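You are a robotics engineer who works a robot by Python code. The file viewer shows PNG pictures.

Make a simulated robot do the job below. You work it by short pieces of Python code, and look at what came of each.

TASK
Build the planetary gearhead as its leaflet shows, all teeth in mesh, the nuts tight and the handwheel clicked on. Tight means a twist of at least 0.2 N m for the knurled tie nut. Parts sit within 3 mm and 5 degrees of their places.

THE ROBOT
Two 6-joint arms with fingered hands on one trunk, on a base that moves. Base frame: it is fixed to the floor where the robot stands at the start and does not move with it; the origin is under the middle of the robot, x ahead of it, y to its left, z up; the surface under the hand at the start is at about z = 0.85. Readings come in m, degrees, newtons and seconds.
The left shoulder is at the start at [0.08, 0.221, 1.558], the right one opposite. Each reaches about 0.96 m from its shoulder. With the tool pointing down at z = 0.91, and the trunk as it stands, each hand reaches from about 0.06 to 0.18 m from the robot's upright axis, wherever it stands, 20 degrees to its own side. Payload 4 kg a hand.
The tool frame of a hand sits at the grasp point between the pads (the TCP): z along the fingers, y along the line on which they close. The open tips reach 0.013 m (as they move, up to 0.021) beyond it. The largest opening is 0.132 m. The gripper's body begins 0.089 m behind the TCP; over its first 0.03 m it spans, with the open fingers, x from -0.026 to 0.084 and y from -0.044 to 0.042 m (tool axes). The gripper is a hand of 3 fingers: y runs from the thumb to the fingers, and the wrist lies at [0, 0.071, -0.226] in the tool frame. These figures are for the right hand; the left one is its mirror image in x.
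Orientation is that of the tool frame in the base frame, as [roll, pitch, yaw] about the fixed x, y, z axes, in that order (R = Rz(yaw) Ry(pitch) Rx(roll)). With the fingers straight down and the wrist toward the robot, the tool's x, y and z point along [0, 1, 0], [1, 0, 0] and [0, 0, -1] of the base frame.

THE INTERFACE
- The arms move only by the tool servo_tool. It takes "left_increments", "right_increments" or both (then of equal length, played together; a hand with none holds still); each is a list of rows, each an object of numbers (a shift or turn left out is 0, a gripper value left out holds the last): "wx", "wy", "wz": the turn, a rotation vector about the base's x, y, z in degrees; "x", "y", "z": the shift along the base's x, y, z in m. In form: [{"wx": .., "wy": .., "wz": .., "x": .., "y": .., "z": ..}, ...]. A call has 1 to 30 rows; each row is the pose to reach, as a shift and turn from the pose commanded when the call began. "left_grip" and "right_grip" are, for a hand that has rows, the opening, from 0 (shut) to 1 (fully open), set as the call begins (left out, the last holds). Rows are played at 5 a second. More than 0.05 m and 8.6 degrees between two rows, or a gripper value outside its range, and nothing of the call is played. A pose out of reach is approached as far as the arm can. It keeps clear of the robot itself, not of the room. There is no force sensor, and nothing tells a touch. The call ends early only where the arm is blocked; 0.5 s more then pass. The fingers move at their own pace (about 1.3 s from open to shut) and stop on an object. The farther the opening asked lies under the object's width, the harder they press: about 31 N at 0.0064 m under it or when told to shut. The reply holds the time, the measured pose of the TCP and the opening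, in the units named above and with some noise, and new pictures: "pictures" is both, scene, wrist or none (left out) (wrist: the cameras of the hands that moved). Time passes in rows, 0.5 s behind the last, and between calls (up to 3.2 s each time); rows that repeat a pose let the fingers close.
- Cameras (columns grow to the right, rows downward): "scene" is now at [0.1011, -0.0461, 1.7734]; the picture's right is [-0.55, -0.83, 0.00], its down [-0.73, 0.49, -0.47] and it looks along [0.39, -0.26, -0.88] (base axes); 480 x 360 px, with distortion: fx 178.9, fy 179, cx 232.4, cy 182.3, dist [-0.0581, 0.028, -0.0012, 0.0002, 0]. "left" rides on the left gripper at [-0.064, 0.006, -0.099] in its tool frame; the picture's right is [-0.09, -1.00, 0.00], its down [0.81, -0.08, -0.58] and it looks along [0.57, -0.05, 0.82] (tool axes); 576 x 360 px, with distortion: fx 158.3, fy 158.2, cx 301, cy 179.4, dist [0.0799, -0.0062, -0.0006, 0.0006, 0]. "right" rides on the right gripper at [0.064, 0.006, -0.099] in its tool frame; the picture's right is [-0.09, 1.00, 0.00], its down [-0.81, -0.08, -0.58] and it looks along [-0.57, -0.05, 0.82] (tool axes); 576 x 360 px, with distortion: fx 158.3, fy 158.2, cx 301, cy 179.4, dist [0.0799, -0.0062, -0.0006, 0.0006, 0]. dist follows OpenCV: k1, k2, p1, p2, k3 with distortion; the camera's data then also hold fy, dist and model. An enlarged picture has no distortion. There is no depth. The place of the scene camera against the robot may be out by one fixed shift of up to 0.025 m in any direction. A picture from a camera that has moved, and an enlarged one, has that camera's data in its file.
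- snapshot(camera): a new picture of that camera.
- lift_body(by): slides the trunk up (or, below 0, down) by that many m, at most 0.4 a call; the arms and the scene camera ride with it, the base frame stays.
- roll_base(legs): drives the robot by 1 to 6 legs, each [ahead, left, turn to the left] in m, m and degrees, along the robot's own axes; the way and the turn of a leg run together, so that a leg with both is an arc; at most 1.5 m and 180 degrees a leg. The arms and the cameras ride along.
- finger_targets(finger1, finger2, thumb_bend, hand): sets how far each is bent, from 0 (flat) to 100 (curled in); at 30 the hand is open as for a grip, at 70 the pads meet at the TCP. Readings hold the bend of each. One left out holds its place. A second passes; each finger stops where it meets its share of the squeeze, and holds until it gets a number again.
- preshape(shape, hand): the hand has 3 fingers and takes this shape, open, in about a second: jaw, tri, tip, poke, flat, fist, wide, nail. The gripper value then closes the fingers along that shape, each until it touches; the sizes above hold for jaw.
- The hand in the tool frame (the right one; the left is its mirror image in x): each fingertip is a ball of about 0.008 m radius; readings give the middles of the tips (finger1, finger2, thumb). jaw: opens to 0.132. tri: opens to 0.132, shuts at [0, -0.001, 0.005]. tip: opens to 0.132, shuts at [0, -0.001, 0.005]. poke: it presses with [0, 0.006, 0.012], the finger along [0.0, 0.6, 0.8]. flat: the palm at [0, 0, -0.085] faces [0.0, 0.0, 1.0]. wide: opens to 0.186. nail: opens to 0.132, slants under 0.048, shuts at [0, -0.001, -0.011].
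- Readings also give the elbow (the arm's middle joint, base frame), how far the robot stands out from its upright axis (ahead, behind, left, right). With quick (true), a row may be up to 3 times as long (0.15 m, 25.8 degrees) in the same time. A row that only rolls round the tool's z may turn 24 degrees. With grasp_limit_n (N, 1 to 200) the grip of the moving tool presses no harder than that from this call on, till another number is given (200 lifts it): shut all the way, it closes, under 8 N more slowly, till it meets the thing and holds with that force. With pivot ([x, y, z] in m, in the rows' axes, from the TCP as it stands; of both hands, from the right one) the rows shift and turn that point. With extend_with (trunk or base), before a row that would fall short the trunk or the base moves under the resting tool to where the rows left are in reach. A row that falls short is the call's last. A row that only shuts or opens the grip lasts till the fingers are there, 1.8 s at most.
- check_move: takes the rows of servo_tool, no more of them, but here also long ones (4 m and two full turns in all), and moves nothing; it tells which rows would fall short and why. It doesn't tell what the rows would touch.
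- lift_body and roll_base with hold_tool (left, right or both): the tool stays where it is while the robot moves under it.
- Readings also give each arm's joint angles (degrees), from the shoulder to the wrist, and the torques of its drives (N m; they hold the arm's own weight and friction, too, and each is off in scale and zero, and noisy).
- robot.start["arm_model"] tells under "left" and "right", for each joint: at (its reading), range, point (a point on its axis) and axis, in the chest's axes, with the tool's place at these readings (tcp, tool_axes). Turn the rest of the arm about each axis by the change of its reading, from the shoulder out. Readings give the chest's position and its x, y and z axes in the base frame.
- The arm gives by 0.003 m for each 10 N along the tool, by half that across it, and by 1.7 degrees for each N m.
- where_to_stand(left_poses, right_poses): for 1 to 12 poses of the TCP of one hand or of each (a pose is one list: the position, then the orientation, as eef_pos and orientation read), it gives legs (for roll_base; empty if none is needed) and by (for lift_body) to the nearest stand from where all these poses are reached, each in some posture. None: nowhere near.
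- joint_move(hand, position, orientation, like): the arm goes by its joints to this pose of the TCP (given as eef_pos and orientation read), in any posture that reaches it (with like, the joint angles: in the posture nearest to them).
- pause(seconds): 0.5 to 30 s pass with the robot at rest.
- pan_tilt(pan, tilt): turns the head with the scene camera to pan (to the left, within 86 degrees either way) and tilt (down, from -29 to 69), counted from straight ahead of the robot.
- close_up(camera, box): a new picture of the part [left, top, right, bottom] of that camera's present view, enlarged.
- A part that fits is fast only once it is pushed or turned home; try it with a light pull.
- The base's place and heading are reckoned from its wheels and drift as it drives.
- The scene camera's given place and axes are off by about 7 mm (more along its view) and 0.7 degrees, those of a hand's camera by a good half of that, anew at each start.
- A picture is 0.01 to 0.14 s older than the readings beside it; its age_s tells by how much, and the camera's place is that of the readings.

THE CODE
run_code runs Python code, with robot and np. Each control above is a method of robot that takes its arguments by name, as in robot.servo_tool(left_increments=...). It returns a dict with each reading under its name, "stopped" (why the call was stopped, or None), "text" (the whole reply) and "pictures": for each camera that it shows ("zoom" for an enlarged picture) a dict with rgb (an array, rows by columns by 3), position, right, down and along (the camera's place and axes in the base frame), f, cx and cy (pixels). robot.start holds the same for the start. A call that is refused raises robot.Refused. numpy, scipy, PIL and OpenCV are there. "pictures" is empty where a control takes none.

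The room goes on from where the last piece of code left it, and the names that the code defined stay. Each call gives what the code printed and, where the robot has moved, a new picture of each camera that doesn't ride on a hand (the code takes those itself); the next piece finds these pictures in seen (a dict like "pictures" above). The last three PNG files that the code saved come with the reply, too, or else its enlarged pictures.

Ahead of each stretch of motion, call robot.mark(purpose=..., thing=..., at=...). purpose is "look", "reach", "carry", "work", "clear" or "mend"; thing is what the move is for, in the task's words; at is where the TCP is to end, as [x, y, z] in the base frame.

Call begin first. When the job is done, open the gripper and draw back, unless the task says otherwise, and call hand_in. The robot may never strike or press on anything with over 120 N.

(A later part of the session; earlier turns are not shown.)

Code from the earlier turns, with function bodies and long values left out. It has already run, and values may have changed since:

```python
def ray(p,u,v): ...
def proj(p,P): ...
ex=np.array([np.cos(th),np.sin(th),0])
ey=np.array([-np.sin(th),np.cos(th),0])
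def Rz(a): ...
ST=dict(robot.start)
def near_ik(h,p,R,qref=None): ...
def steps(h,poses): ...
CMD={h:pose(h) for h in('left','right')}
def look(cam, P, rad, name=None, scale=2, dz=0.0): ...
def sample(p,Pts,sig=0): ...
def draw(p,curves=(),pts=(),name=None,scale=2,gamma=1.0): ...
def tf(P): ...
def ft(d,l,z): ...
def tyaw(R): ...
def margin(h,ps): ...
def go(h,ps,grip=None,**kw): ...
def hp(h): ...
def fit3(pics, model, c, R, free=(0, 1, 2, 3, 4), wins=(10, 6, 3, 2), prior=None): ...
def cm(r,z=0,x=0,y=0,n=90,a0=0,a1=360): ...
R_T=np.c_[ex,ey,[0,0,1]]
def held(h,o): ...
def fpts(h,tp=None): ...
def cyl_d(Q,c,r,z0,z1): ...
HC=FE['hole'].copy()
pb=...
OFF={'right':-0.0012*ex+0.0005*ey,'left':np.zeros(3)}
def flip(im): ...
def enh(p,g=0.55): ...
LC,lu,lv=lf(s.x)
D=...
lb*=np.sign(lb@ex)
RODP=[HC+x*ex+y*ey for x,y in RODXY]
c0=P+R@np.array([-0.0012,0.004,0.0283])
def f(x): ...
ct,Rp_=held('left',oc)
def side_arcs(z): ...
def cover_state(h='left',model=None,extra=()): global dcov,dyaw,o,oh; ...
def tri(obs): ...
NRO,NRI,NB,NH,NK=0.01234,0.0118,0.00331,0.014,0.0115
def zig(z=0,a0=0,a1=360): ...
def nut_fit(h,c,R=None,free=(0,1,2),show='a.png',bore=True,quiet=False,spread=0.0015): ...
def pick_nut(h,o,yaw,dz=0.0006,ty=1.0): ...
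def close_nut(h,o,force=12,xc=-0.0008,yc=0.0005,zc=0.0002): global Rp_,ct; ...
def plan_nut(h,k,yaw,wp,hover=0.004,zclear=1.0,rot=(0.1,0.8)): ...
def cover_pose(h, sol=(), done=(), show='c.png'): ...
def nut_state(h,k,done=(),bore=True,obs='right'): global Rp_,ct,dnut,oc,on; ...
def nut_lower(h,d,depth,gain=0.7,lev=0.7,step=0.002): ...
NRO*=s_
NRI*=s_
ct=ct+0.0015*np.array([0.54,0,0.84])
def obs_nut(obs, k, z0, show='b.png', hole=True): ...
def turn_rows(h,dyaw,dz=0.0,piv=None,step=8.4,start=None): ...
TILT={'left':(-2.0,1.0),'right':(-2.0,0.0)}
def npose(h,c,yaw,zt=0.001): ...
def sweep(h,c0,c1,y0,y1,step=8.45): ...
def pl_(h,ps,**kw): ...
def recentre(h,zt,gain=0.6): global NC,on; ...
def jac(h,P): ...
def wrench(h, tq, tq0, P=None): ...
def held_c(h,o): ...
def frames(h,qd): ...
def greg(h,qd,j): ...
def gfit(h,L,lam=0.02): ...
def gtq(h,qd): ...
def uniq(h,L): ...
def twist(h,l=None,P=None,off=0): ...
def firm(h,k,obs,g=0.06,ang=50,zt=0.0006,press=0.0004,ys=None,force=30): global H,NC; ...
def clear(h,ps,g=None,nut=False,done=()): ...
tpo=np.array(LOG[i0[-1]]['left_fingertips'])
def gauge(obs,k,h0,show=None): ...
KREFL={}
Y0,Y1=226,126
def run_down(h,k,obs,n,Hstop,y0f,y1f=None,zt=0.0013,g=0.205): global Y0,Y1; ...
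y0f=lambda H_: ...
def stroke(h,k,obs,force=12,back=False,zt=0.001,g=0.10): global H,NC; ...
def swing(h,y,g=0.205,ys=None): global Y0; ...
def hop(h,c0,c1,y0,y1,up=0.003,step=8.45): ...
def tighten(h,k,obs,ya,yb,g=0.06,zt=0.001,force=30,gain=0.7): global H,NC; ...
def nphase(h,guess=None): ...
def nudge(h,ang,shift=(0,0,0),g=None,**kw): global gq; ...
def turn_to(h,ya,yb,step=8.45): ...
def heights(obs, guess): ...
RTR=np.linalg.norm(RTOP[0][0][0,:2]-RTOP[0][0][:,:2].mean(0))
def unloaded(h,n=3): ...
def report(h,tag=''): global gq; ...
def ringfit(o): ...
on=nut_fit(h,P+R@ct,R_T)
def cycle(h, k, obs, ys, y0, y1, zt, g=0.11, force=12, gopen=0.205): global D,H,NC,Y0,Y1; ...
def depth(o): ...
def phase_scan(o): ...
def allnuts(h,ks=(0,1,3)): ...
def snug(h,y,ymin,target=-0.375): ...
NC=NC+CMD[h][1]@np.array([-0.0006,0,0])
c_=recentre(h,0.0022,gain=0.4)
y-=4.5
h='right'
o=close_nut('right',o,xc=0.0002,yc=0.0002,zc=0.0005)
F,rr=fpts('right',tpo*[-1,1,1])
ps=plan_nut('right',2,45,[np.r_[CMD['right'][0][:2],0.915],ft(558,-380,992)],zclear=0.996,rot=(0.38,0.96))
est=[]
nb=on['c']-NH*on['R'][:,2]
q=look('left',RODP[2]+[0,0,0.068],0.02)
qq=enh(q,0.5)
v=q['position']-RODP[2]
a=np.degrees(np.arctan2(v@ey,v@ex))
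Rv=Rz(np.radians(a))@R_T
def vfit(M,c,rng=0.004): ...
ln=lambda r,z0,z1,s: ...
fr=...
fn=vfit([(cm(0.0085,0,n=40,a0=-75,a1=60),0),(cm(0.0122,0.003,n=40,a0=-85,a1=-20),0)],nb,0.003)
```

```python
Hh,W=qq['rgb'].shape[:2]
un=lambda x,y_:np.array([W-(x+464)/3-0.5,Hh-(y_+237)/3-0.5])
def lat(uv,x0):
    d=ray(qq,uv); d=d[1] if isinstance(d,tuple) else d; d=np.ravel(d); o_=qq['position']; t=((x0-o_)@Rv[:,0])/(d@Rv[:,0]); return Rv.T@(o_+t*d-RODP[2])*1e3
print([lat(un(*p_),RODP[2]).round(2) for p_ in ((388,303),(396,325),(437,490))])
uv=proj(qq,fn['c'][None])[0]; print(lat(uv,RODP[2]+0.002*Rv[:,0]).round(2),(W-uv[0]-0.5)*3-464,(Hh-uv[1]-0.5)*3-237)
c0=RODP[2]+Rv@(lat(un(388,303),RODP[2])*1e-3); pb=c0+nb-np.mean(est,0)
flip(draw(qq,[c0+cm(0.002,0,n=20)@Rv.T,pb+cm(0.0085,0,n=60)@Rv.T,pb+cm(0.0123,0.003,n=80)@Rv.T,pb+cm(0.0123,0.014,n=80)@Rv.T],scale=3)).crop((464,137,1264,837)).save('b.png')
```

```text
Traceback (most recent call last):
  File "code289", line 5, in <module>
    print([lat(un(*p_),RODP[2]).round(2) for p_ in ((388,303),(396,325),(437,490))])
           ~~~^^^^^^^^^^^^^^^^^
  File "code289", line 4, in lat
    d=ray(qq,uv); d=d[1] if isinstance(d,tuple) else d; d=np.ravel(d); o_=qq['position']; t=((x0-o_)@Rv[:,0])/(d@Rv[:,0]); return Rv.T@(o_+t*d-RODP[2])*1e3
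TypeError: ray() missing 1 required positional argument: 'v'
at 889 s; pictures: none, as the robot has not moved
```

```python
def lat(uv,x0):
    d=ray(qq,*uv); d=d[1] if isinstance(d,tuple) else d; d=np.ravel(d); o_=qq['position']; t=((x0-o_)@Rv[:,0])/(d@Rv[:,0]); return Rv.T@(o_+t*d-RODP[2])*1e3
print([lat(un(*p_),RODP[2]).round(2) for p_ in ((388,303),(396,325),(437,490))])
uv=proj(qq,fn['c'][None])[0]; print(lat(uv,RODP[2]+0.002*Rv[:,0]).round(2),(W-uv[0]-0.5)*3-464,(Hh-uv[1]-0.5)*3-237)
c0=RODP[2]+Rv@(lat(un(388,303),RODP[2])*1e-3); pb=c0+nb-np.mean(est,0)
flip(draw(qq,[c0+cm(0.002,0,n=20)@Rv.T,pb+cm(0.0085,0,n=60)@Rv.T,pb+cm(0.0123,0.003,n=80)@Rv.T,pb+cm(0.0123,0.014,n=80)@Rv.T],scale=3)).crop((464,137,1264,837)).save('b.png')
```

```text
[array([ 0.  , -1.16, 66.84]), array([ 0.  , -1.03, 65.54]), array([-0.  , -1.37, 55.64])]
[ 2.   -2.9  70.73] 346.05538396357815 248.08739908986865
at 889 s; pictures: b.png
```

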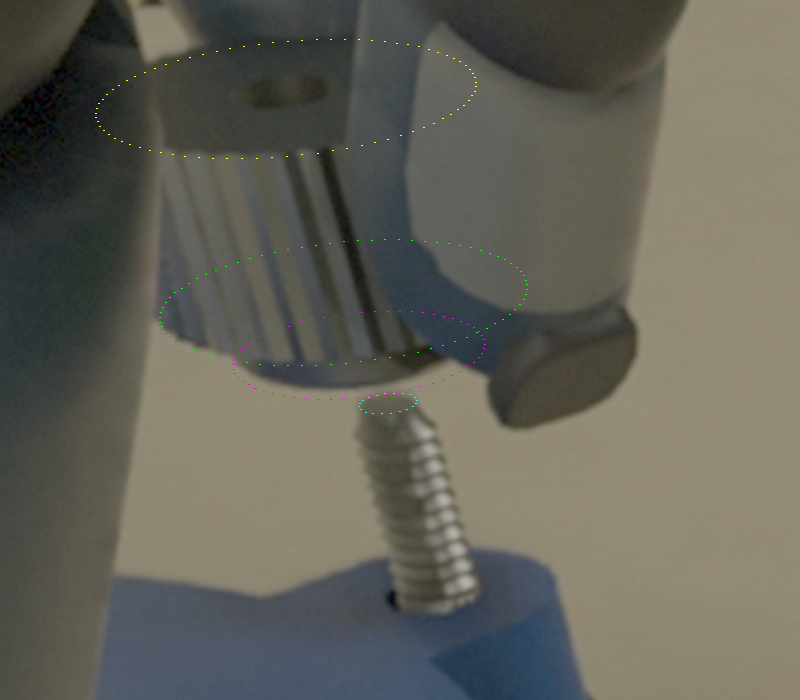

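```python
def state4(show=True):
    global on,ct,Rp_,dnut
    P,R=hp(h); on=nut_fit(h,P+R@ct,R@Rp_,free=(0,1,2,3,4)); ct,Rp_=held(h,on); est=[]
    for k in (1,3):
        o_=nut_fit('right',RODP[k]+OFF['right']+[0,0,0.0695],R_T,spread=0.002,quiet=True,show=None); est.append(o_['c']+RODP[2]-RODP[k]-[0,0,0.0024])
    nb=on['c']-NH*on['R'][:,2]; dnut=np.mean(est,0)-nb-0.0003*ex; print('nut - rod',tf(-dnut).round(2),twist(h).round(2))
    q=look('left',RODP[2]+[0,0,0.068],0.02); flip(draw(enh(q,0.5),scale=3)).crop((464,137,1264,837)).save('b.png')
nut_lower('right',-(0.0008*ex+0.0024*ey),0.002,gain=0.8,lev=0.6,step=0.001); state4()
```

```text
rows 3 margin (4.7, 1.3) step [0.002 0.408]
right t 890.3 pos [ 0.4403 -0.4305  0.9806] ori [177.7, -1.5, 26.0] err mm [ 0.3 -0.7  1.5] deg [-0.35 -0.01 -0.03] open 0.0146
nut [558.59, -264.52, 980.46] tilt(d,l) [0.24 0.74] yaw 77.00 n 219/279 rms 0.32 | in tool [ 0.82  2.36 -0.18] axis [2.24 1.95]
tip r 17.8 z -4.9; tip r 18.3 z -4.7; tip r 18.7 z -4.2; 
nut - rod [ 0.23 -1.05  1.84] [ 0.34  0.26 -1.45  0.01  0.01  0.01]
at 890 s; pictures: scene, a.png, b.png
```

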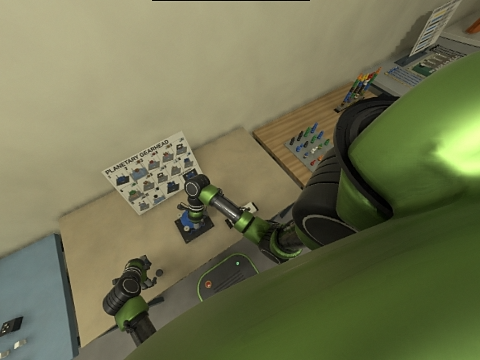

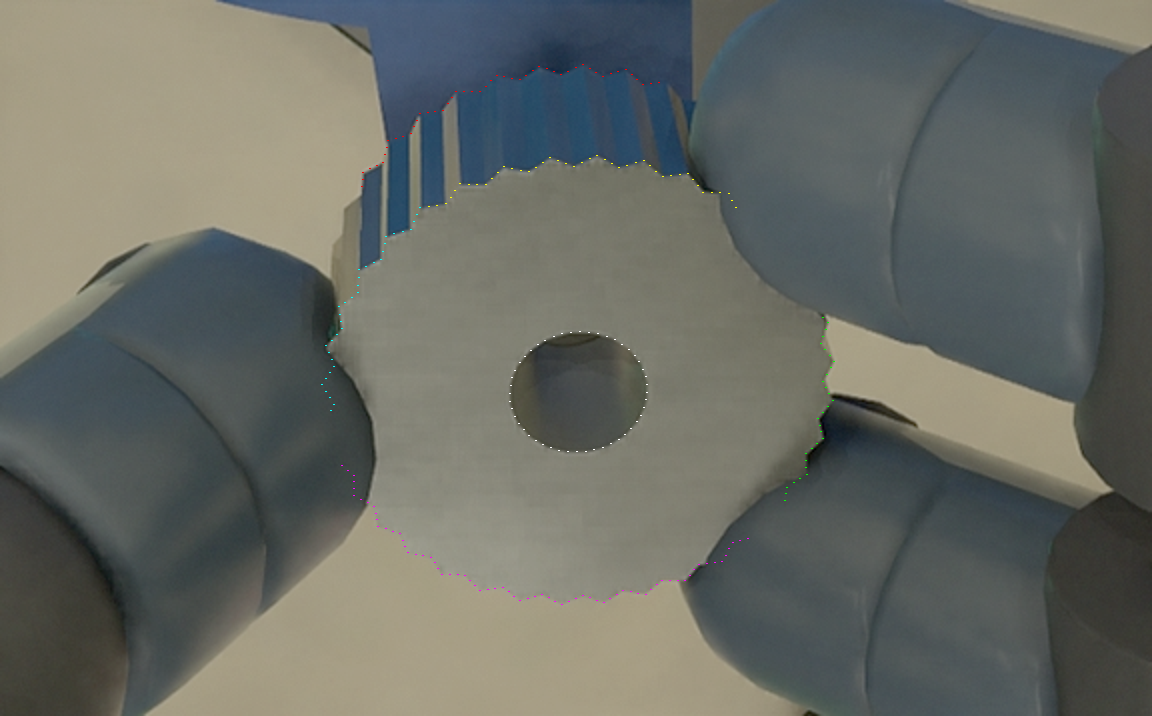

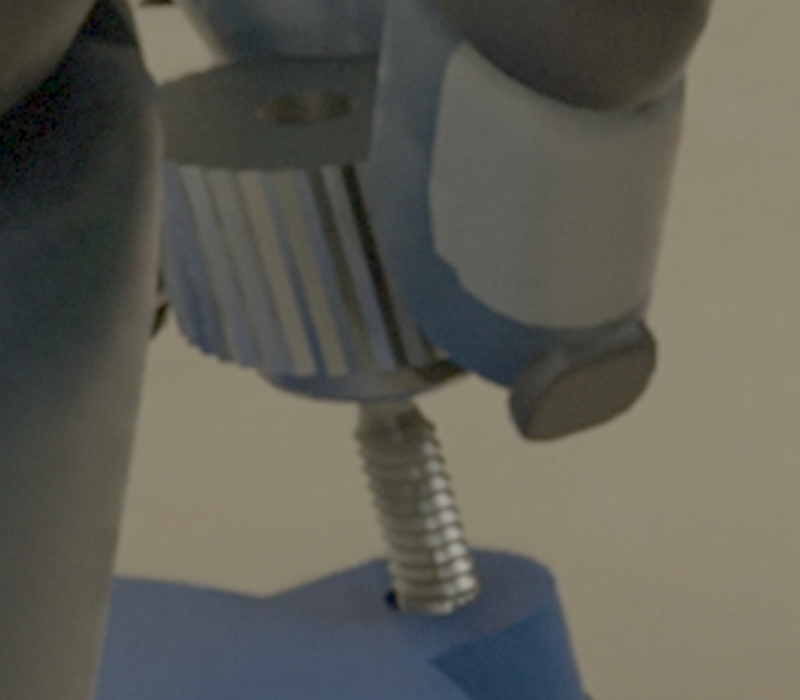

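```python
nut_lower('right',dnut,0.0055,gain=0.5,lev=0.0,step=0.0015); state4()
```

```text
rows 5 margin (5.0, 0.8) step [0.001 0.   ]
right t 891.6 pos [ 0.4406 -0.4298  0.9741] ori [177.6, -1.6, 26.1] err mm [ 0.6 -0.5  0.5] deg [-0.39 -0.14  0.07] open 0.0145
nut [558.52, -263.92, 974.21] tilt(d,l) [-0.13  0.03] yaw 86.95 n 222/284 rms 0.31 | in tool [ 0.81  2.29 -0.14] axis [1.46 2.23]
tip r 17.8 z -4.9; tip r 18.4 z -4.4; tip r 18.6 z -4.3; 
nut - rod [ 0.55 -0.68 -3.61] [ 0.19 -0.91 -1.54  0.01 -0.   -0.05]
at 892 s; pictures: scene, a.png, b.png
```

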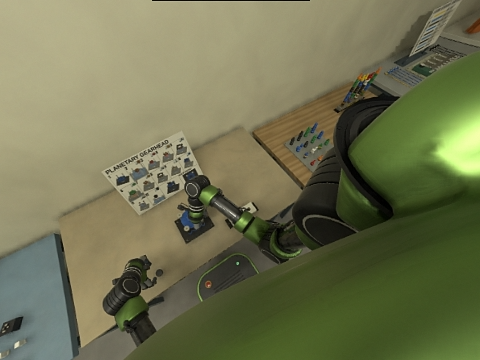

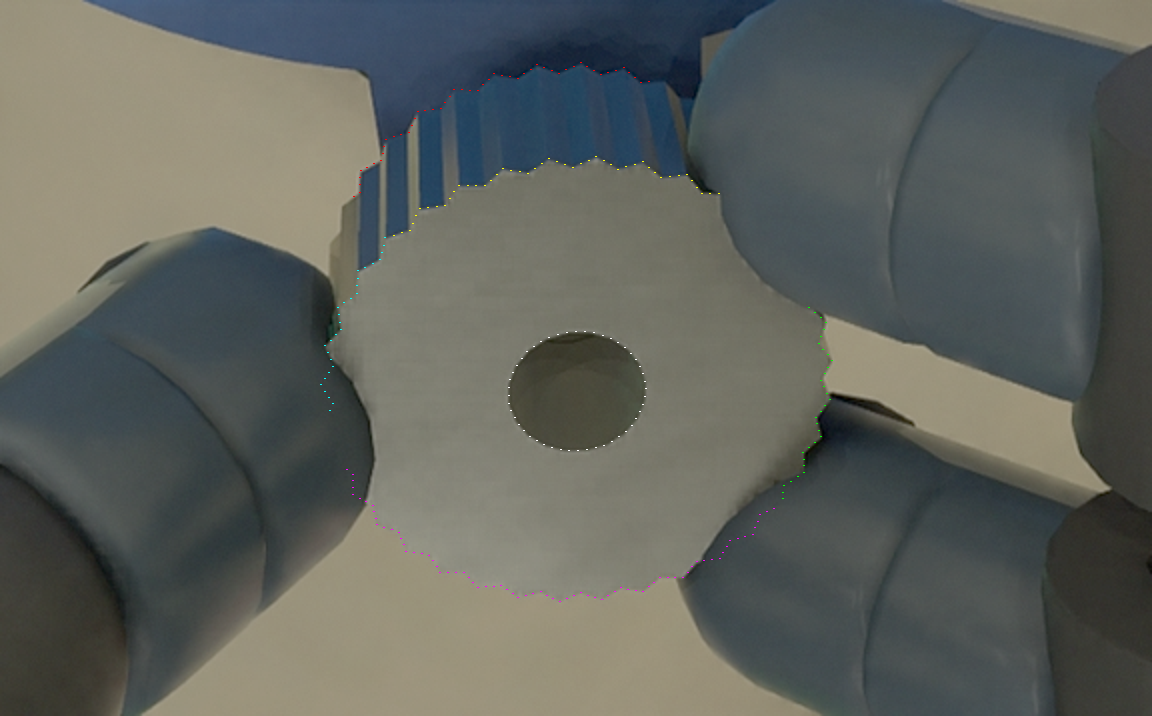

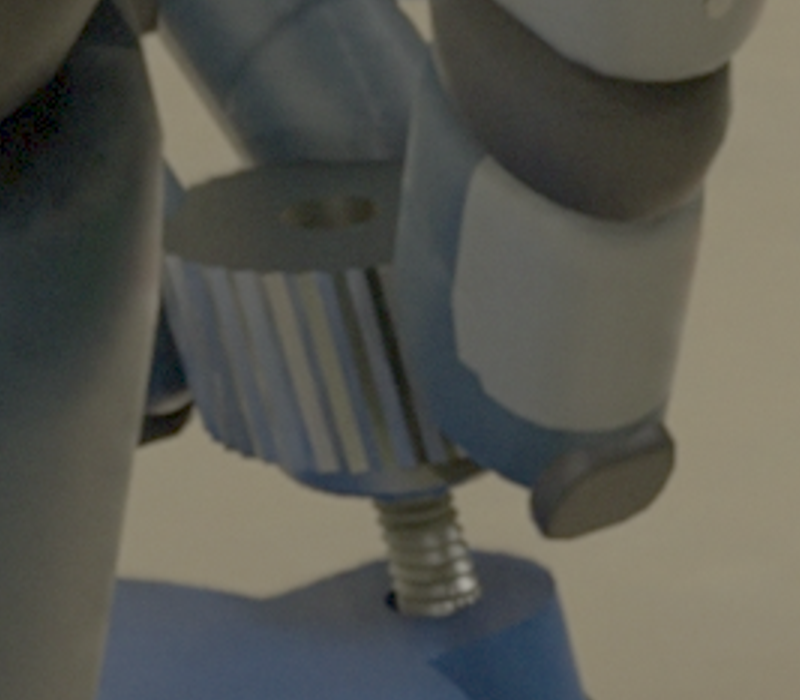

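```python
robot.mark(purpose='work',thing='knurled tie nut (fourth): start it on the thread and run it down',at=(CMD[h][0]-[0,0,0.008]).tolist())
nut_lower('right',dnut,0.0051,gain=0.4,lev=0.0,step=0.0015); state4(); print(depth(on))
ps=turn_rows(h,-78,0.0); clear(h,ps,None,done=(0,1,3))
```

```text
rows 5 margin (5.7, 0.8) step [0.001 0.   ]
right t 892.9 pos [ 0.4414 -0.4297  0.9698] ori [177.7, -1.7, 26.2] err mm [ 1.5 -0.8  1.3] deg [-0.26 -0.19  0.17] open 0.0142
nut [559.07, -262.93, 970.25] tilt(d,l) [0.12 0.  ] yaw 87.00 n 227/294 rms 0.33 | in tool [ 0.89  1.83 -0.27] axis [1.74 2.34]
tip r 18.5 z -5.6; tip r 18.1 z -5.0; tip r 18.2 z -4.4; 
nut - rod [ 0.24 -0.04 -7.82] [ 0.6  -2.06 -3.98  0.01 -0.   -0.06]
5.9
Traceback (most recent call last):
  File "code221", line 7, in clear
    print(len(ps),'shaft',f(HC,0.005,0.9,0.984),'hub',f(HC,0.018,0.9,0.967),'rods',[f(RODP[j],0.0125 if j in done else 0.003,0.9,0.968) for j in range(4)],'body',f(HC,0.064,0.85,0.954),'wheel',f(ft(476.2,25,860),0.03,0.85,0.875),'leaf',leaf_clear(h,ps,g),margin(h,ps),steps(h,ps))
                                                                                                                                                                                                                                            ~~~~~~~~~~^^^^^^^^
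  File "code125", line 10, in leaf_clear
    F,rr=body(h,tp); return round(1e3*min((leaf_d(p+F@R.T)-rr).min() for p,R in ps),1)
                                      ~~~^^^^^^^^^^^^^^^^^^^^^^^^^^^^^^^^^^^^^^^^^^
  File "code125", line 10, in <genexpr>
    F,rr=body(h,tp); return round(1e3*min((leaf_d(p+F@R.T)-rr).min() for p,R in ps),1)
                                           ~~~~~~^^^^^^^^^
  File "code127", line 4, in leaf_d
    d2=np.hypot(b_-v*(lv@lb),z-v*lv[2]); inside=(L@ln<0)&(z<LH*lv[2])&(b_>0); return np.hypot(du,np.where(inside,0,d2))
                                                 ~^~~
ValueError: matmul: Input operand 1 does not have enough dimensions (has 0, gufunc core with signature (n?,k),(k,m?)->(n?,m?) requires 1)
at 893 s; pictures: scene, a.png, b.png
```

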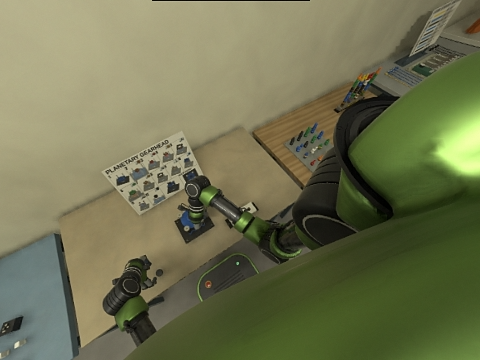

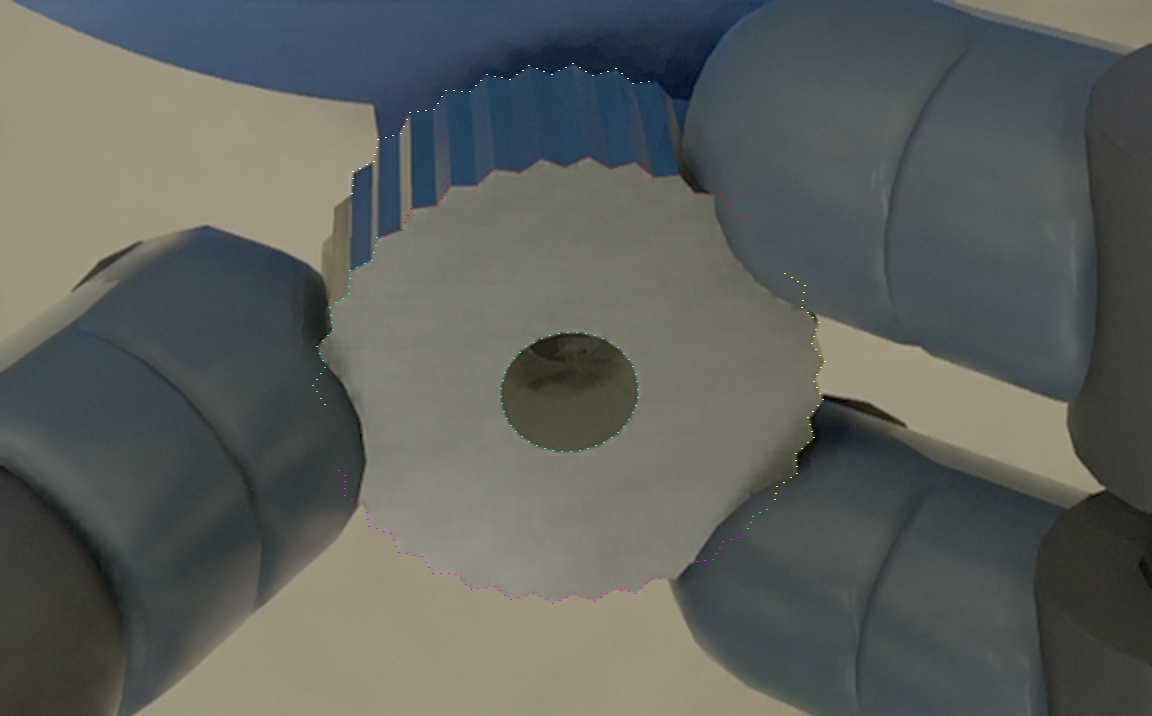

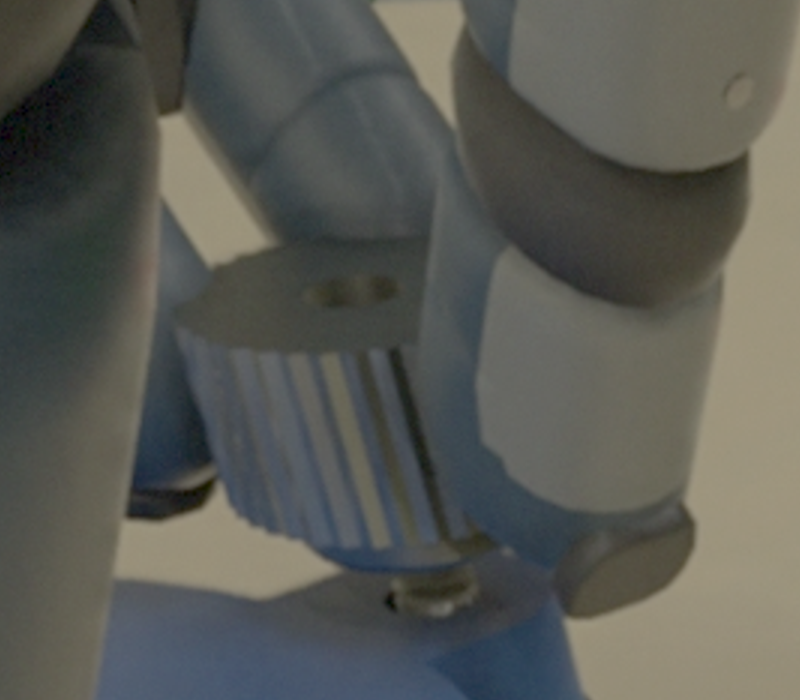

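```python
ln=np.cross(lu,lv); ln=ln*np.sign(ln[2]); print(ln,lb)
clear(h,ps,None,done=(0,1,3))
pl_(h,ps); P,R=hp(h); on=nut_fit(h,P+R@ct,R_T); print(tyaw(R),tyaw(CMD[h][1]),depth(on),twist(h).round(2))
q=look('left',RODP[2]+[0,0,0.068],0.02); flip(draw(enh(q,0.5),scale=3)).crop((464,137,1264,837)).save('b.png')
```

```text
[-0.84775198  0.25066417  0.46742277] [ 0.95895867 -0.28354587  0.        ]
11 shaft 7.8 hub 5.0 rods [np.float64(54.8), np.float64(23.0), np.float64(5.1), np.float64(33.2)] body 1.1 wheel 248.3 leaf 243.8 (8.7, 9.0) (np.float64(0.0002753595053639719), np.float64(7.800000000000004))
nut [559.02, -261.74, 969.74] tilt(d,l) [0. 0.] yaw -0.06 n 224/290 rms 0.33 | in tool [ 0.59  1.64 -0.28] axis [1.64 2.02]
tip r 18.8 z -5.7; tip r 18.0 z -5.1; tip r 18.0 z -4.3; 
-33.22316659005645 -32.980512501125475 6.18 [ 1.16 -4.34 -2.11 -0.   -0.01 -0.1 ]
at 896 s; pictures: scene, a.png, b.png
```

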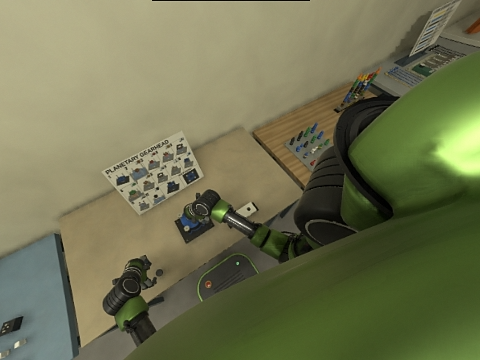

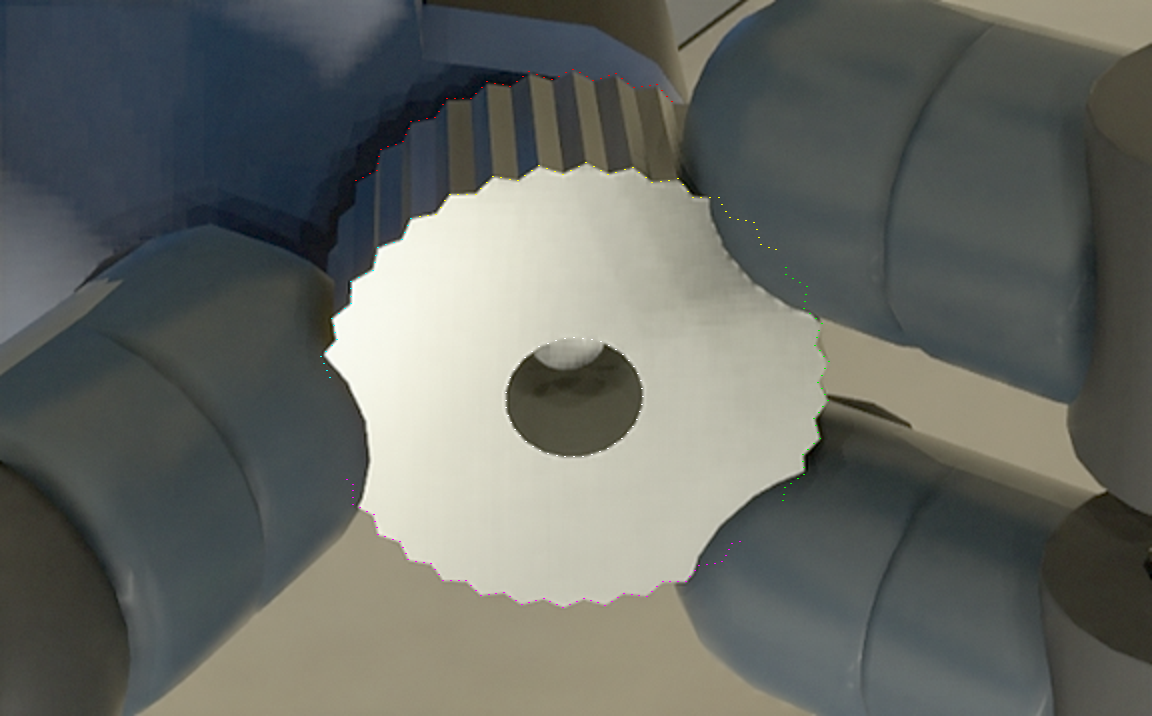

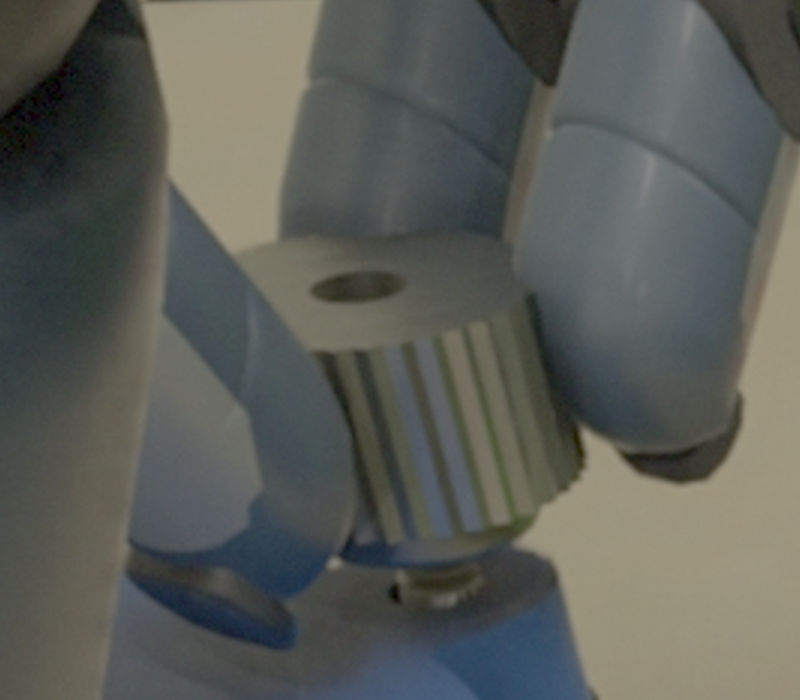

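```python
def depth(o):
    q=o['p']; v=R_T.T@(q['position']-o['c']); a=np.degrees(np.arctan2(v[1],v[0]))+180; M=cm(RTR,0,n=40,a0=a-55,a1=a+55)@R_T.T; best=(-1e9,0)
    for z in np.arange(0.0012,0.0070,0.00002):
        A,B=o['c']-[0,0,z]+M*0.9,o['c']-[0,0,z]+M*1.1; best=max(best,(np.mean((sample(q,A).sum(-1)-sample(q,B).sum(-1))),z))
    return round(float(best[1])*1e3,2)
print(depth(on)); KREFL[2]=1; print(gauge('left',2,0.0177,'b.png'))
H=0.0177; c_,_=held(h,on); NC=CMD[h][0]+CMD[h][1]@c_+[0,0,0.001]; y=-33; TILT['right']=(-2,0)
print(margin(h,sweep(h,NC,NC,-33,49)))
for i in range(2):
    w,d2=cycle(h,2,'left',y,49,-33,0.0012); y=-33
    if w[5]<-0.19: break
```

```text
6.64
code228:7: RuntimeWarning: Mean of empty slice
  b=max((np.nanmean(blue(c+y*Rv[:,1]+[0,0,z]+Rl(-0.0076)@Rv.T)-blue(c+y*Rv[:,1]+[0,0,z]+Rl(-0.0084)@Rv.T)),z,y) for z in np.arange(-0.004,0.0041,0.0001) for y in np.arange(-0.002,0.0021,0.0005))
Traceback (most recent call last):
  File "code295", line 6, in <module>
    print(depth(on)); KREFL[2]=1; print(gauge('left',2,0.0177,'b.png'))
                                        ~~~~~^^^^^^^^^^^^^^^^^^^^^^^^^
  File "code228", line 8, in gauge
    ce=c+b[2]*Rv[:,1]+[0,0,b[1]]; fe=fit3([qq],[(Rl(-0.008),0)],ce,Rv,free=(2,),wins=(2,2)); ce=fe['c']; OBS[(obs,kr)]=ce; ck=ce+RODP[k]-RODP[kr]
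                                     ~~~~^^^^^^^^^^^^^^^^^^^^^^^^^^^^^^^^^^^^^^^^^^^^^^^^^^
  File "code33", line 25, in fit3
    for fs in (w/2,max(w/8,0.35)): x=least_squares(f,x,loss='cauchy',f_scale=fs,x_scale=1e-3).x
                                     ~~~~~~~~~~~~~^^^^^^^^^^^^^^^^^^^^^^^^^^^^^^^^^^^^^^^^^^^
  File "code33", line 23, in f
    return np.concatenate([((proj(p,c+y[:3]+M@R2.T)-e)*nn).sum(1) for p,M,e,nn in D if len(M)])
           ~~~~~~~~~~~~~~^^^^^^^^^^^^^^^^^^^^^^^^^^^^^^^^^^^^^^^^^^^^^^^^^^^^^^^^^^^^^^^^^^^^^^
ValueError: need at least one array to concatenate
at 896 s; pictures: 1913_zoom.png
```

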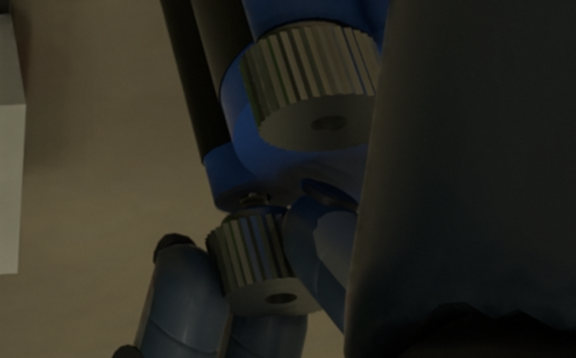

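```python
def obs4(name='b.png'):
    q=look('left',RODP[2]+[0,0,0.066],0.02); flip(draw(enh(q,0.5),scale=3)).crop((464,187,1264,887)).save(name)
def cycle2(h,ys,y0,y1,zt,g=0.11,force=12,gopen=0.205):
    global NC,Y0,Y1,D
    pl_(h,[CMD[h]]+(hop(h,NC,NC,ys,y0,up=0.002) if D<4.0 else sweep(h,NC,NC,ys,y0)),grip=gopen); Y0,Y1=y0,y1
    c_=recentre(h,zt); D0=depth(on); ph=on['ph']; dz=np.array([0,0,-(Y0-Y1)/360*0.001])
    p0=npose(h,NC,Y0); pl_(h,[p0,p0]+sweep(h,NC,NC+dz,Y0,Y1),grip=g,grasp_limit_n=force); NC=NC+dz; w=twist(h)
    P,R=hp(h); o_=nut_fit(h,P+R@np.array([0,0,zt]),R_T,quiet=True); c2,_=held(h,o_); Dp=D; D=depth(o_)
    print('t %.0f depth %.2f -> %.2f (%+.2f) ph %.1f -> %.1f'%(ST['time'],D0,D,D-Dp,ph,o_['ph']),'start',(c_*1e3).round(1),'end',(c2*1e3).round(1),'tips',(np.array(ST[h+'_fingertips'])[:,1]*1e3).round(1),'w',w[[0,1,2,5]].round(2))
    return w,Dp-D
D=6.64; c_,_=held(h,on); NC=CMD[h][0]+CMD[h][1]@c_+[0,0,0.001]; y=-33; TILT['right']=(-2,0)
print(margin(h,sweep(h,NC,NC,-33,49)))
for i in range(2):
    w,adv=cycle2(h,y,49,-33,0.0012); y=-33
    if w[5]<-0.19: break
obs4()
```

```text
(3.0, 9.0)
t 903 depth 6.68 -> 6.34 (-0.30) ph 10.0 -> 2.8 start [0.1 0.6 1.4] end [-1.   0.6  1. ] tips [ 15.3  14.8 -17.7] w [-3.32 -2.52  0.28 -0.07]
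t 911 depth 6.56 -> 6.06 (-0.28) ph 2.7 -> 3.7 start [-0.  0.  1.] end [0.1 0.6 0.6] tips [ 14.3  14.7 -18.5] w [-2.63 -3.81  1.94 -0.12]
at 911 s; pictures: scene, a.png, b.png
```

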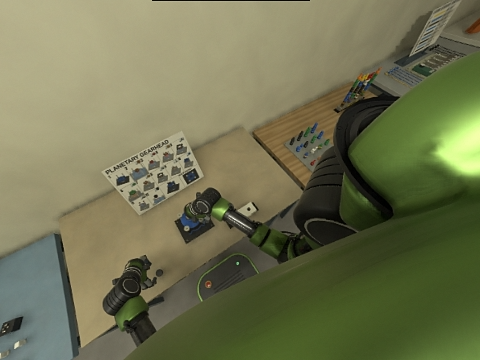

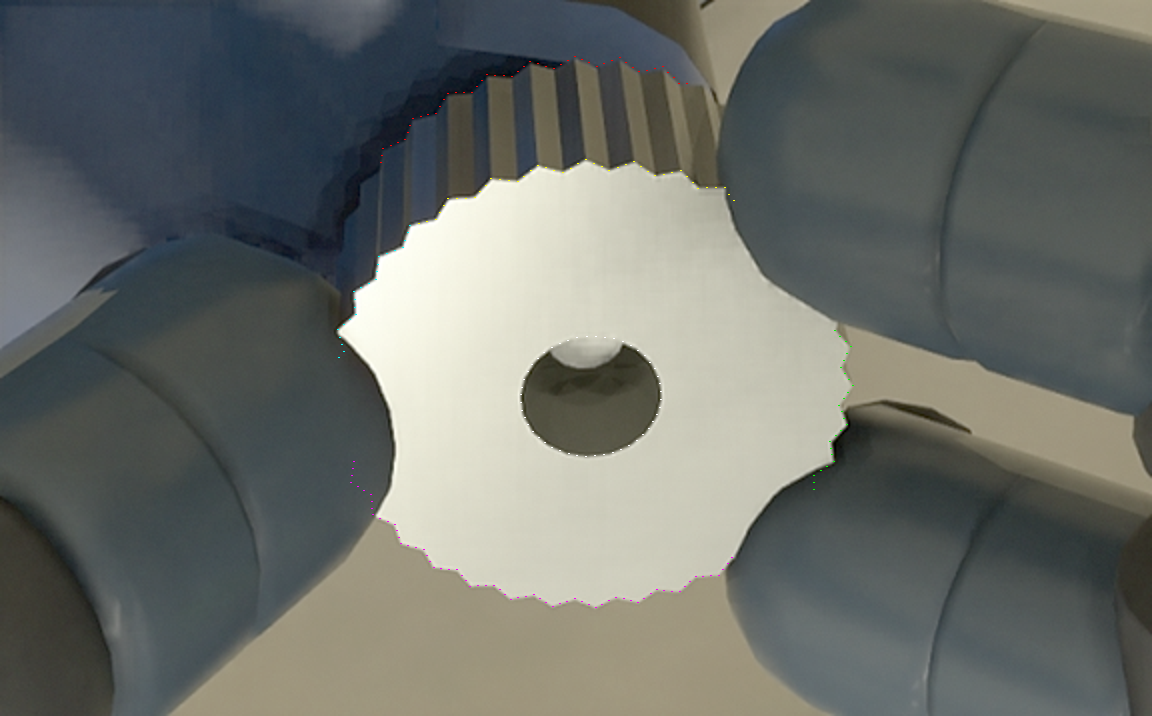

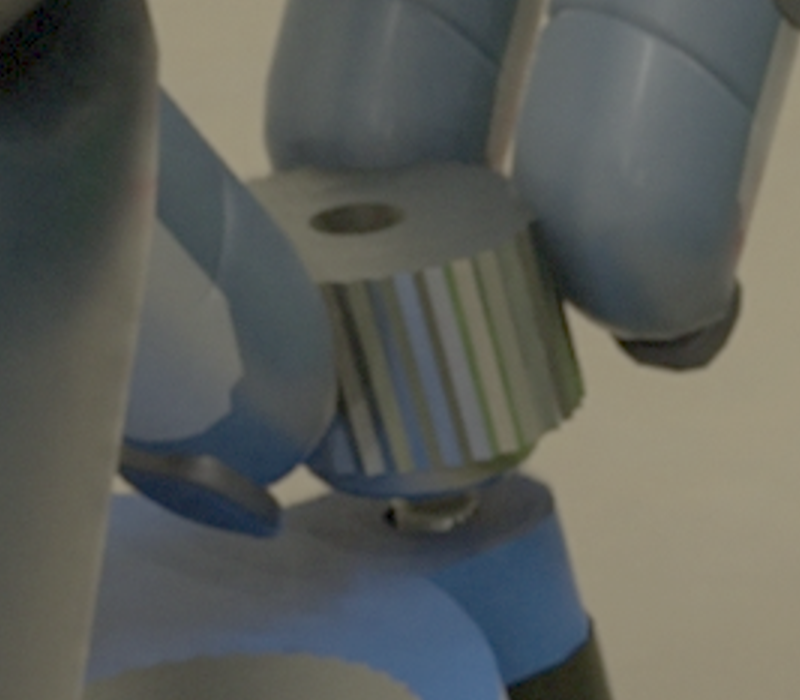

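```python
for i in range(13):
    if D<4.0: TILT['right']=(-1.0,0.0)
    y1=-33 if D>5.3 else (-29 if D>3.9 else -25)
    w,adv=cycle2(h,y,49,y1,0.0012 if D>3.9 else 0.0019); y=y1
    if w[5]<-0.19 or D<3.2 or adv<0.05: break
obs4()
```

```text
t 918 depth 6.00 -> 5.86 (-0.20) ph 3.6 -> 2.1 start [-0.6 -0.4  1.8] end [ 0.1 -0.8  0.8] tips [ 13.8  12.9 -19. ] w [-2.52 -2.35  0.12 -0.06]
t 926 depth 5.76 -> 5.58 (-0.28) ph 2.1 -> 5.9 start [ 0.3 -0.8  1.5] end [-0.2  0.6  0.8] tips [ 15.5  14.5 -18.1] w [-1.77 -1.62  0.41 -0.08]
t 933 depth 5.52 -> 5.40 (-0.18) ph 5.8 -> 6.3 start [0.1 0.2 0.7] end [0.1 0.4 0.8] tips [ 15.7  14.4 -18.4] w [ 0.2  -2.89 -0.58 -0.12]
t 941 depth 5.32 -> 5.14 (-0.26) ph 6.4 -> 4.1 start [ 0.8 -0.5  0.3] end [0.7 0.8 0.7] tips [ 15.5  13.4 -17.8] w [-0.2  -3.07  2.2  -0.11]
t 948 depth 5.10 -> 4.94 (-0.20) ph 4.0 -> 1.8 start [-0.3 -0.1  1.3] end [-0.3  0.5  1.4] tips [ 14.9  15.1 -18.1] w [-3.75 -2.41  1.96 -0.11]
t 955 depth 4.90 -> 4.72 (-0.22) ph 1.7 -> 5.4 start [ 0.3 -0.3  1.9] end [0.1 0.8 1.6] tips [ 14.8  14.8 -17.2] w [-2.8  -4.37  2.79 -0.09]
t 962 depth 4.66 -> 4.54 (-0.18) ph 5.3 -> 0.5 start [-1.1  0.3  1.2] end [-1.2  0.3  1. ] tips [ 14.1  15.  -18.1] w [-3.6  -2.22  1.98 -0.11]
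t 970 depth 4.46 -> 4.30 (-0.24) ph 0.3 -> 4.6 start [-0.3 -0.1  1. ] end [0.2 0.3 1.2] tips [ 14.6  14.1 -18. ] w [-3.07 -2.68  1.92 -0.11]
t 977 depth 4.24 -> 4.10 (-0.20) ph 4.6 -> 1.8 start [ 0.5 -0.8  1.8] end [ 0.6 -0.5  0.9] tips [ 14.9  13.2 -19. ] w [-0.29 -2.42  1.16 -0.07]
t 984 depth 4.04 -> 3.88 (-0.22) ph 1.7 -> 5.5 start [-0.3  0.6  2.3] end [0.3 0.9 0.9] tips [ 16.2  15.8 -16.3] w [-2.98 -4.15  2.2  -0.05]
t 992 depth 3.86 -> 3.68 (-0.20) ph 5.6 -> 6.7 start [-0.7  0.2  0.9] end [-0.2  0.5  1.2] tips [ 14.3  15.5 -17.4] w [-2.88 -1.1   1.26 -0.1 ]
t 999 depth 3.64 -> 3.46 (-0.22) ph 6.7 -> 3.7 start [ 0.2 -0.9  0.9] end [-0.4  0.1  1.2] tips [ 14.2  13.5 -17.6] w [-2.41 -3.98  0.78 -0.13]
t 1006 depth 3.44 -> 3.28 (-0.18) ph 3.6 -> 2.3 start [-0.1  0.3  1. ] end [0.2 0.8 1.1] tips [ 14.3  14.9 -17.6] w [-3.3  -2.01  0.01 -0.11]
at 1006 s; pictures: scene, a.png, b.png
```

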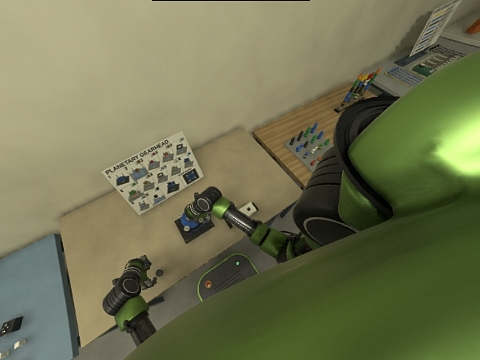

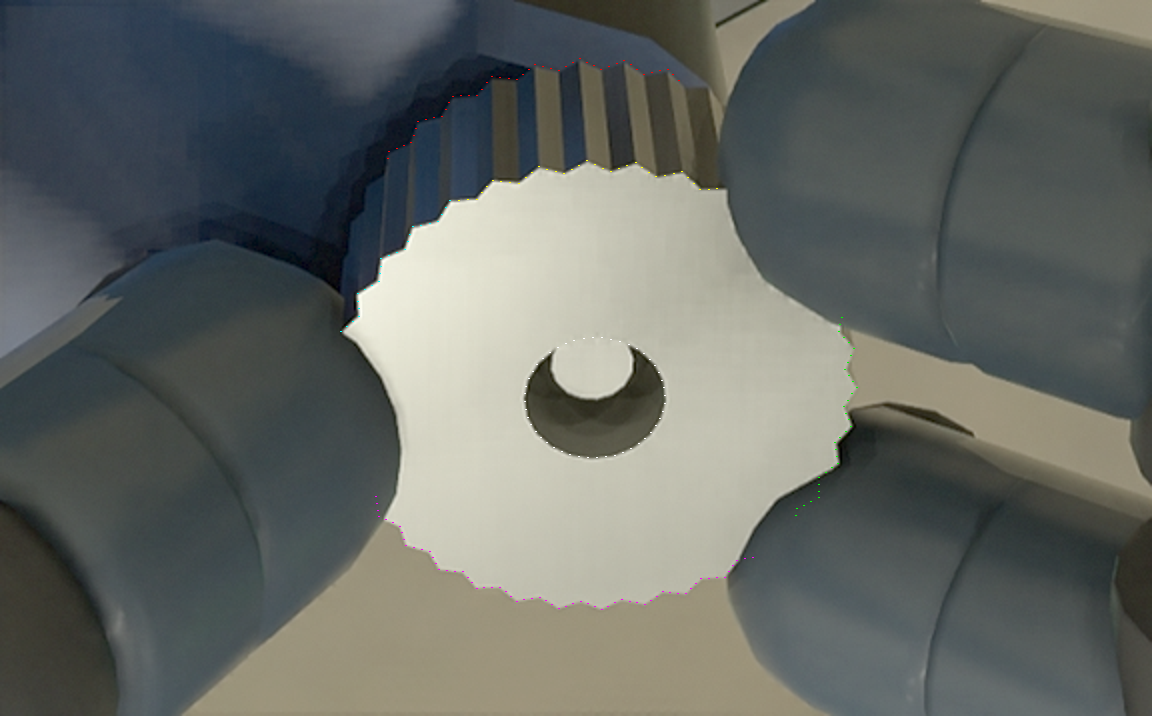

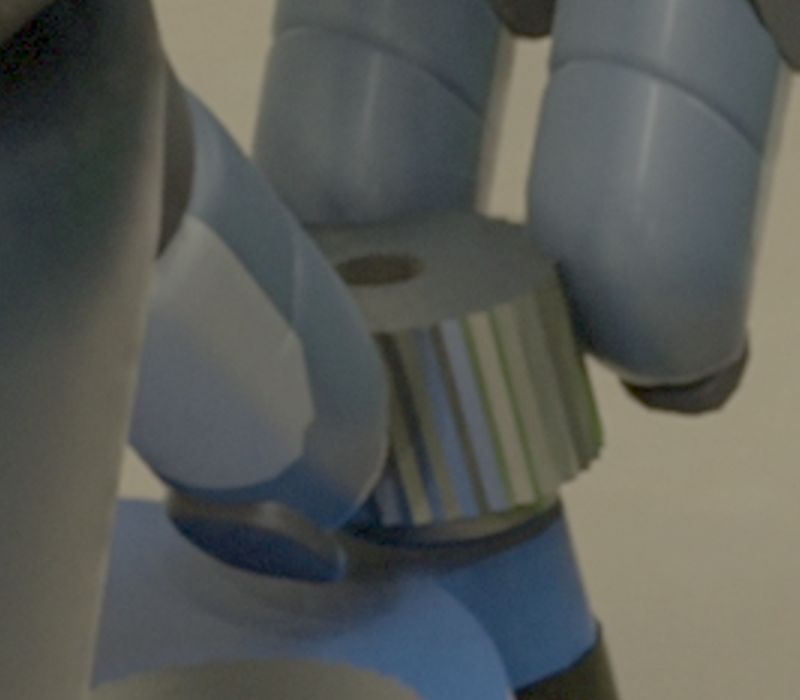

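```python
for i in range(6):
    w,adv=cycle2(h,y,49,-25,0.0022,g=0.105,force=15); y=-25
    if w[5]<-0.18 or adv<0.12: break
obs4(); allnuts(h,(3,0,1))
```

```text
t 1013 depth 3.22 -> 3.08 (-0.20) ph 2.1 -> 3.1 start [ 0.4 -0.6  2.5] end [-0.1  1.1  1.5] tips [ 16.4  14.3 -17.5] w [-2.99 -0.85 -0.04 -0.09]
t 1020 depth 3.06 -> 2.88 (-0.20) ph 3.0 -> 9.9 start [-0.1  0.5  1.3] end [0.4 1.1 0.9] tips [ 16.8  13.9 -17. ] w [-2.34 -3.86  2.06 -0.09]
t 1026 depth 2.88 -> 2.68 (-0.20) ph 9.9 -> 8.8 start [-0.5  0.7  2.5] end [0.1 0.9 1.9] tips [ 16.   15.2 -17.2] w [-3.93 -2.1   1.08 -0.08]
t 1034 depth 2.68 -> 2.44 (-0.24) ph 8.7 -> 3.7 start [ 0.1 -0.4  1.7] end [0.6 0.4 1.7] tips [ 12.5  12.2 -16.1] w [ 0.42 -3.36  1.31 -0.13]
t 1043 depth 2.50 -> 2.34 (-0.10) ph 3.5 -> 6.2 start [0.7 0.7 3.7] end [-0.4  0.5  2.6] tips [ 13.6  14.  -18.3] w [-1.76 -2.25 -3.06 -0.28]
1042.7 3 depth 2.38 ph 4.21 289 [ 634.9 -263.1  966.8]
1042.7 0 depth 2.34 ph 2.86 198 [ 635.  -186.7  966.6]
1042.7 1 depth 5.46 ph 6.39 136 [463.4  -9.5 790.6]
at 1043 s; pictures: scene, b.png, a.png
```

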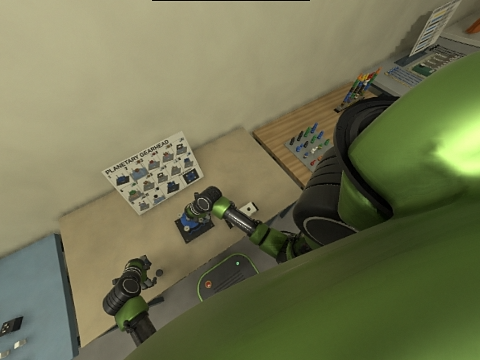

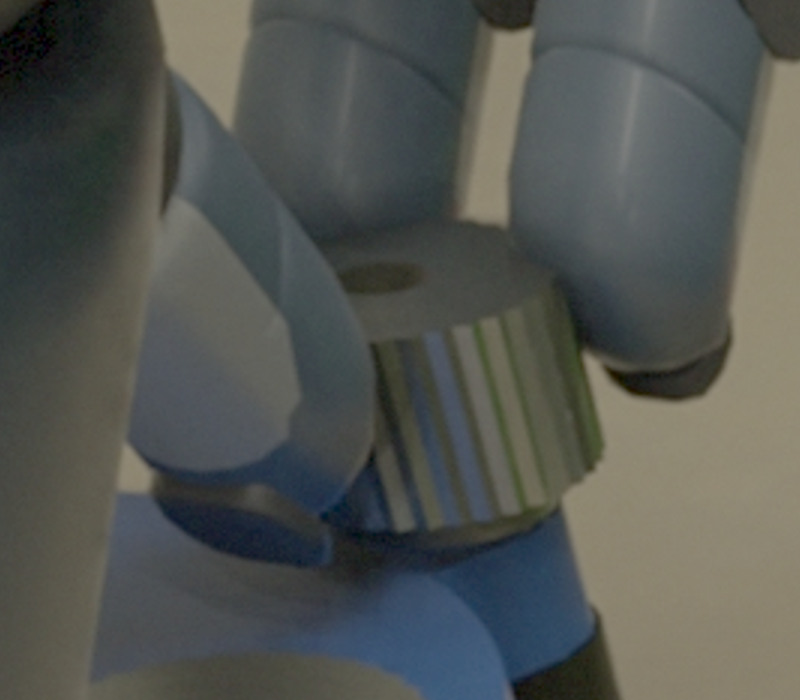

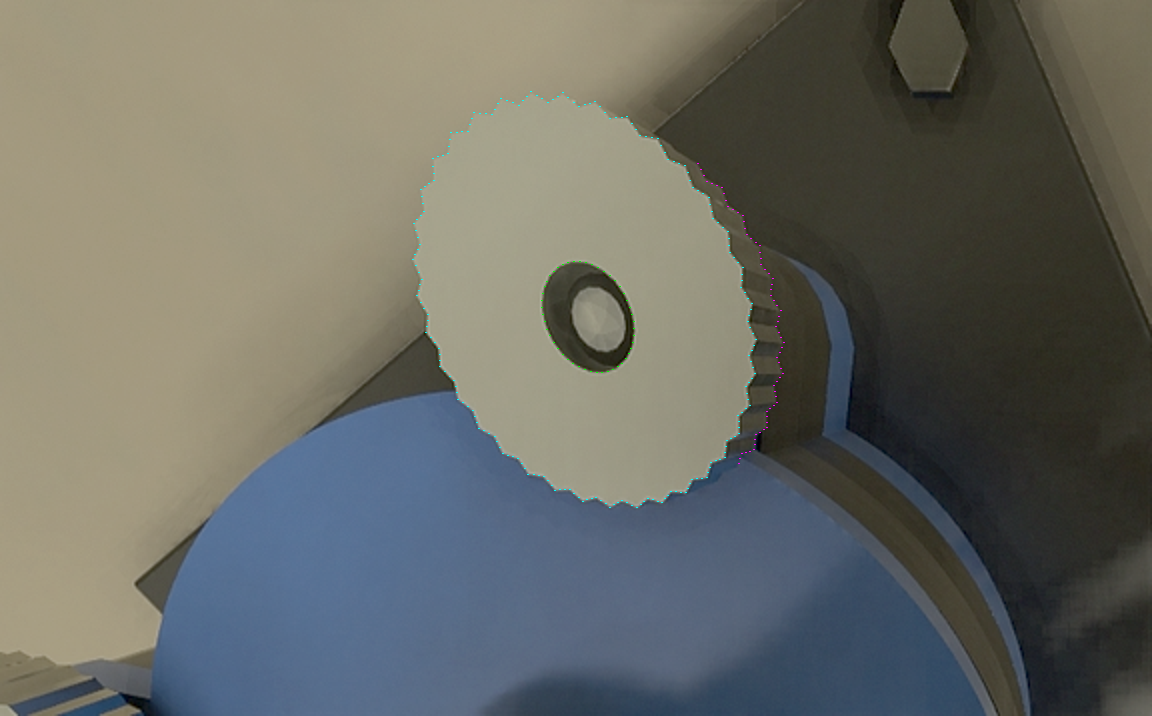

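```python
def phase_scan(o,r=None):
    q=o['p']; out=[]; a=np.radians(np.arange(0,360,1.0))
    f=lambda r:sample(q,o['c']+np.c_[r*np.cos(a),r*np.sin(a),0*a]@R_T.T).sum(-1)
    I=f((NRO+NRI)/2); Ii=f(NRI-0.0004); Io=f(NRO+0.0004); s=np.nan_to_num((I-(Ii+Io)/2)*np.sign(Ii-Io)*(np.abs(Ii-Io)>12))
    z=(s*np.exp(36j*a)).sum(); return round(float(np.degrees(np.angle(z))/36%10),2),int(abs(z))
for k,cam in ((3,'right'),(0,'right'),(1,'left')):
    c=RODP[k]+OFF[cam]+[0,0,0.0692]+(0.001*ex if cam=='left' else 0)
    o_=nut_fit(cam,c,R_T,spread=0.002,quiet=True,show={3:None,0:'a.png',1:'c.png'}[k],free=(0,1,2) if cam=='right' else (0,1)); print(k,cam,round(o_['ph'],2),o_['n'],phase_scan(o_),tf(o_['c']).round(1))
```

```text
3 right 4.19 294 (4.2, 17881) [ 634.9 -263.1  966.8]
0 right 2.84 197 (2.81, 6948) [ 635.  -186.6  966.5]
1 left 7.71 204 (7.91, 346) [ 560.1 -187.2  966. ]
at 1043 s; pictures: a.png, c.png
```

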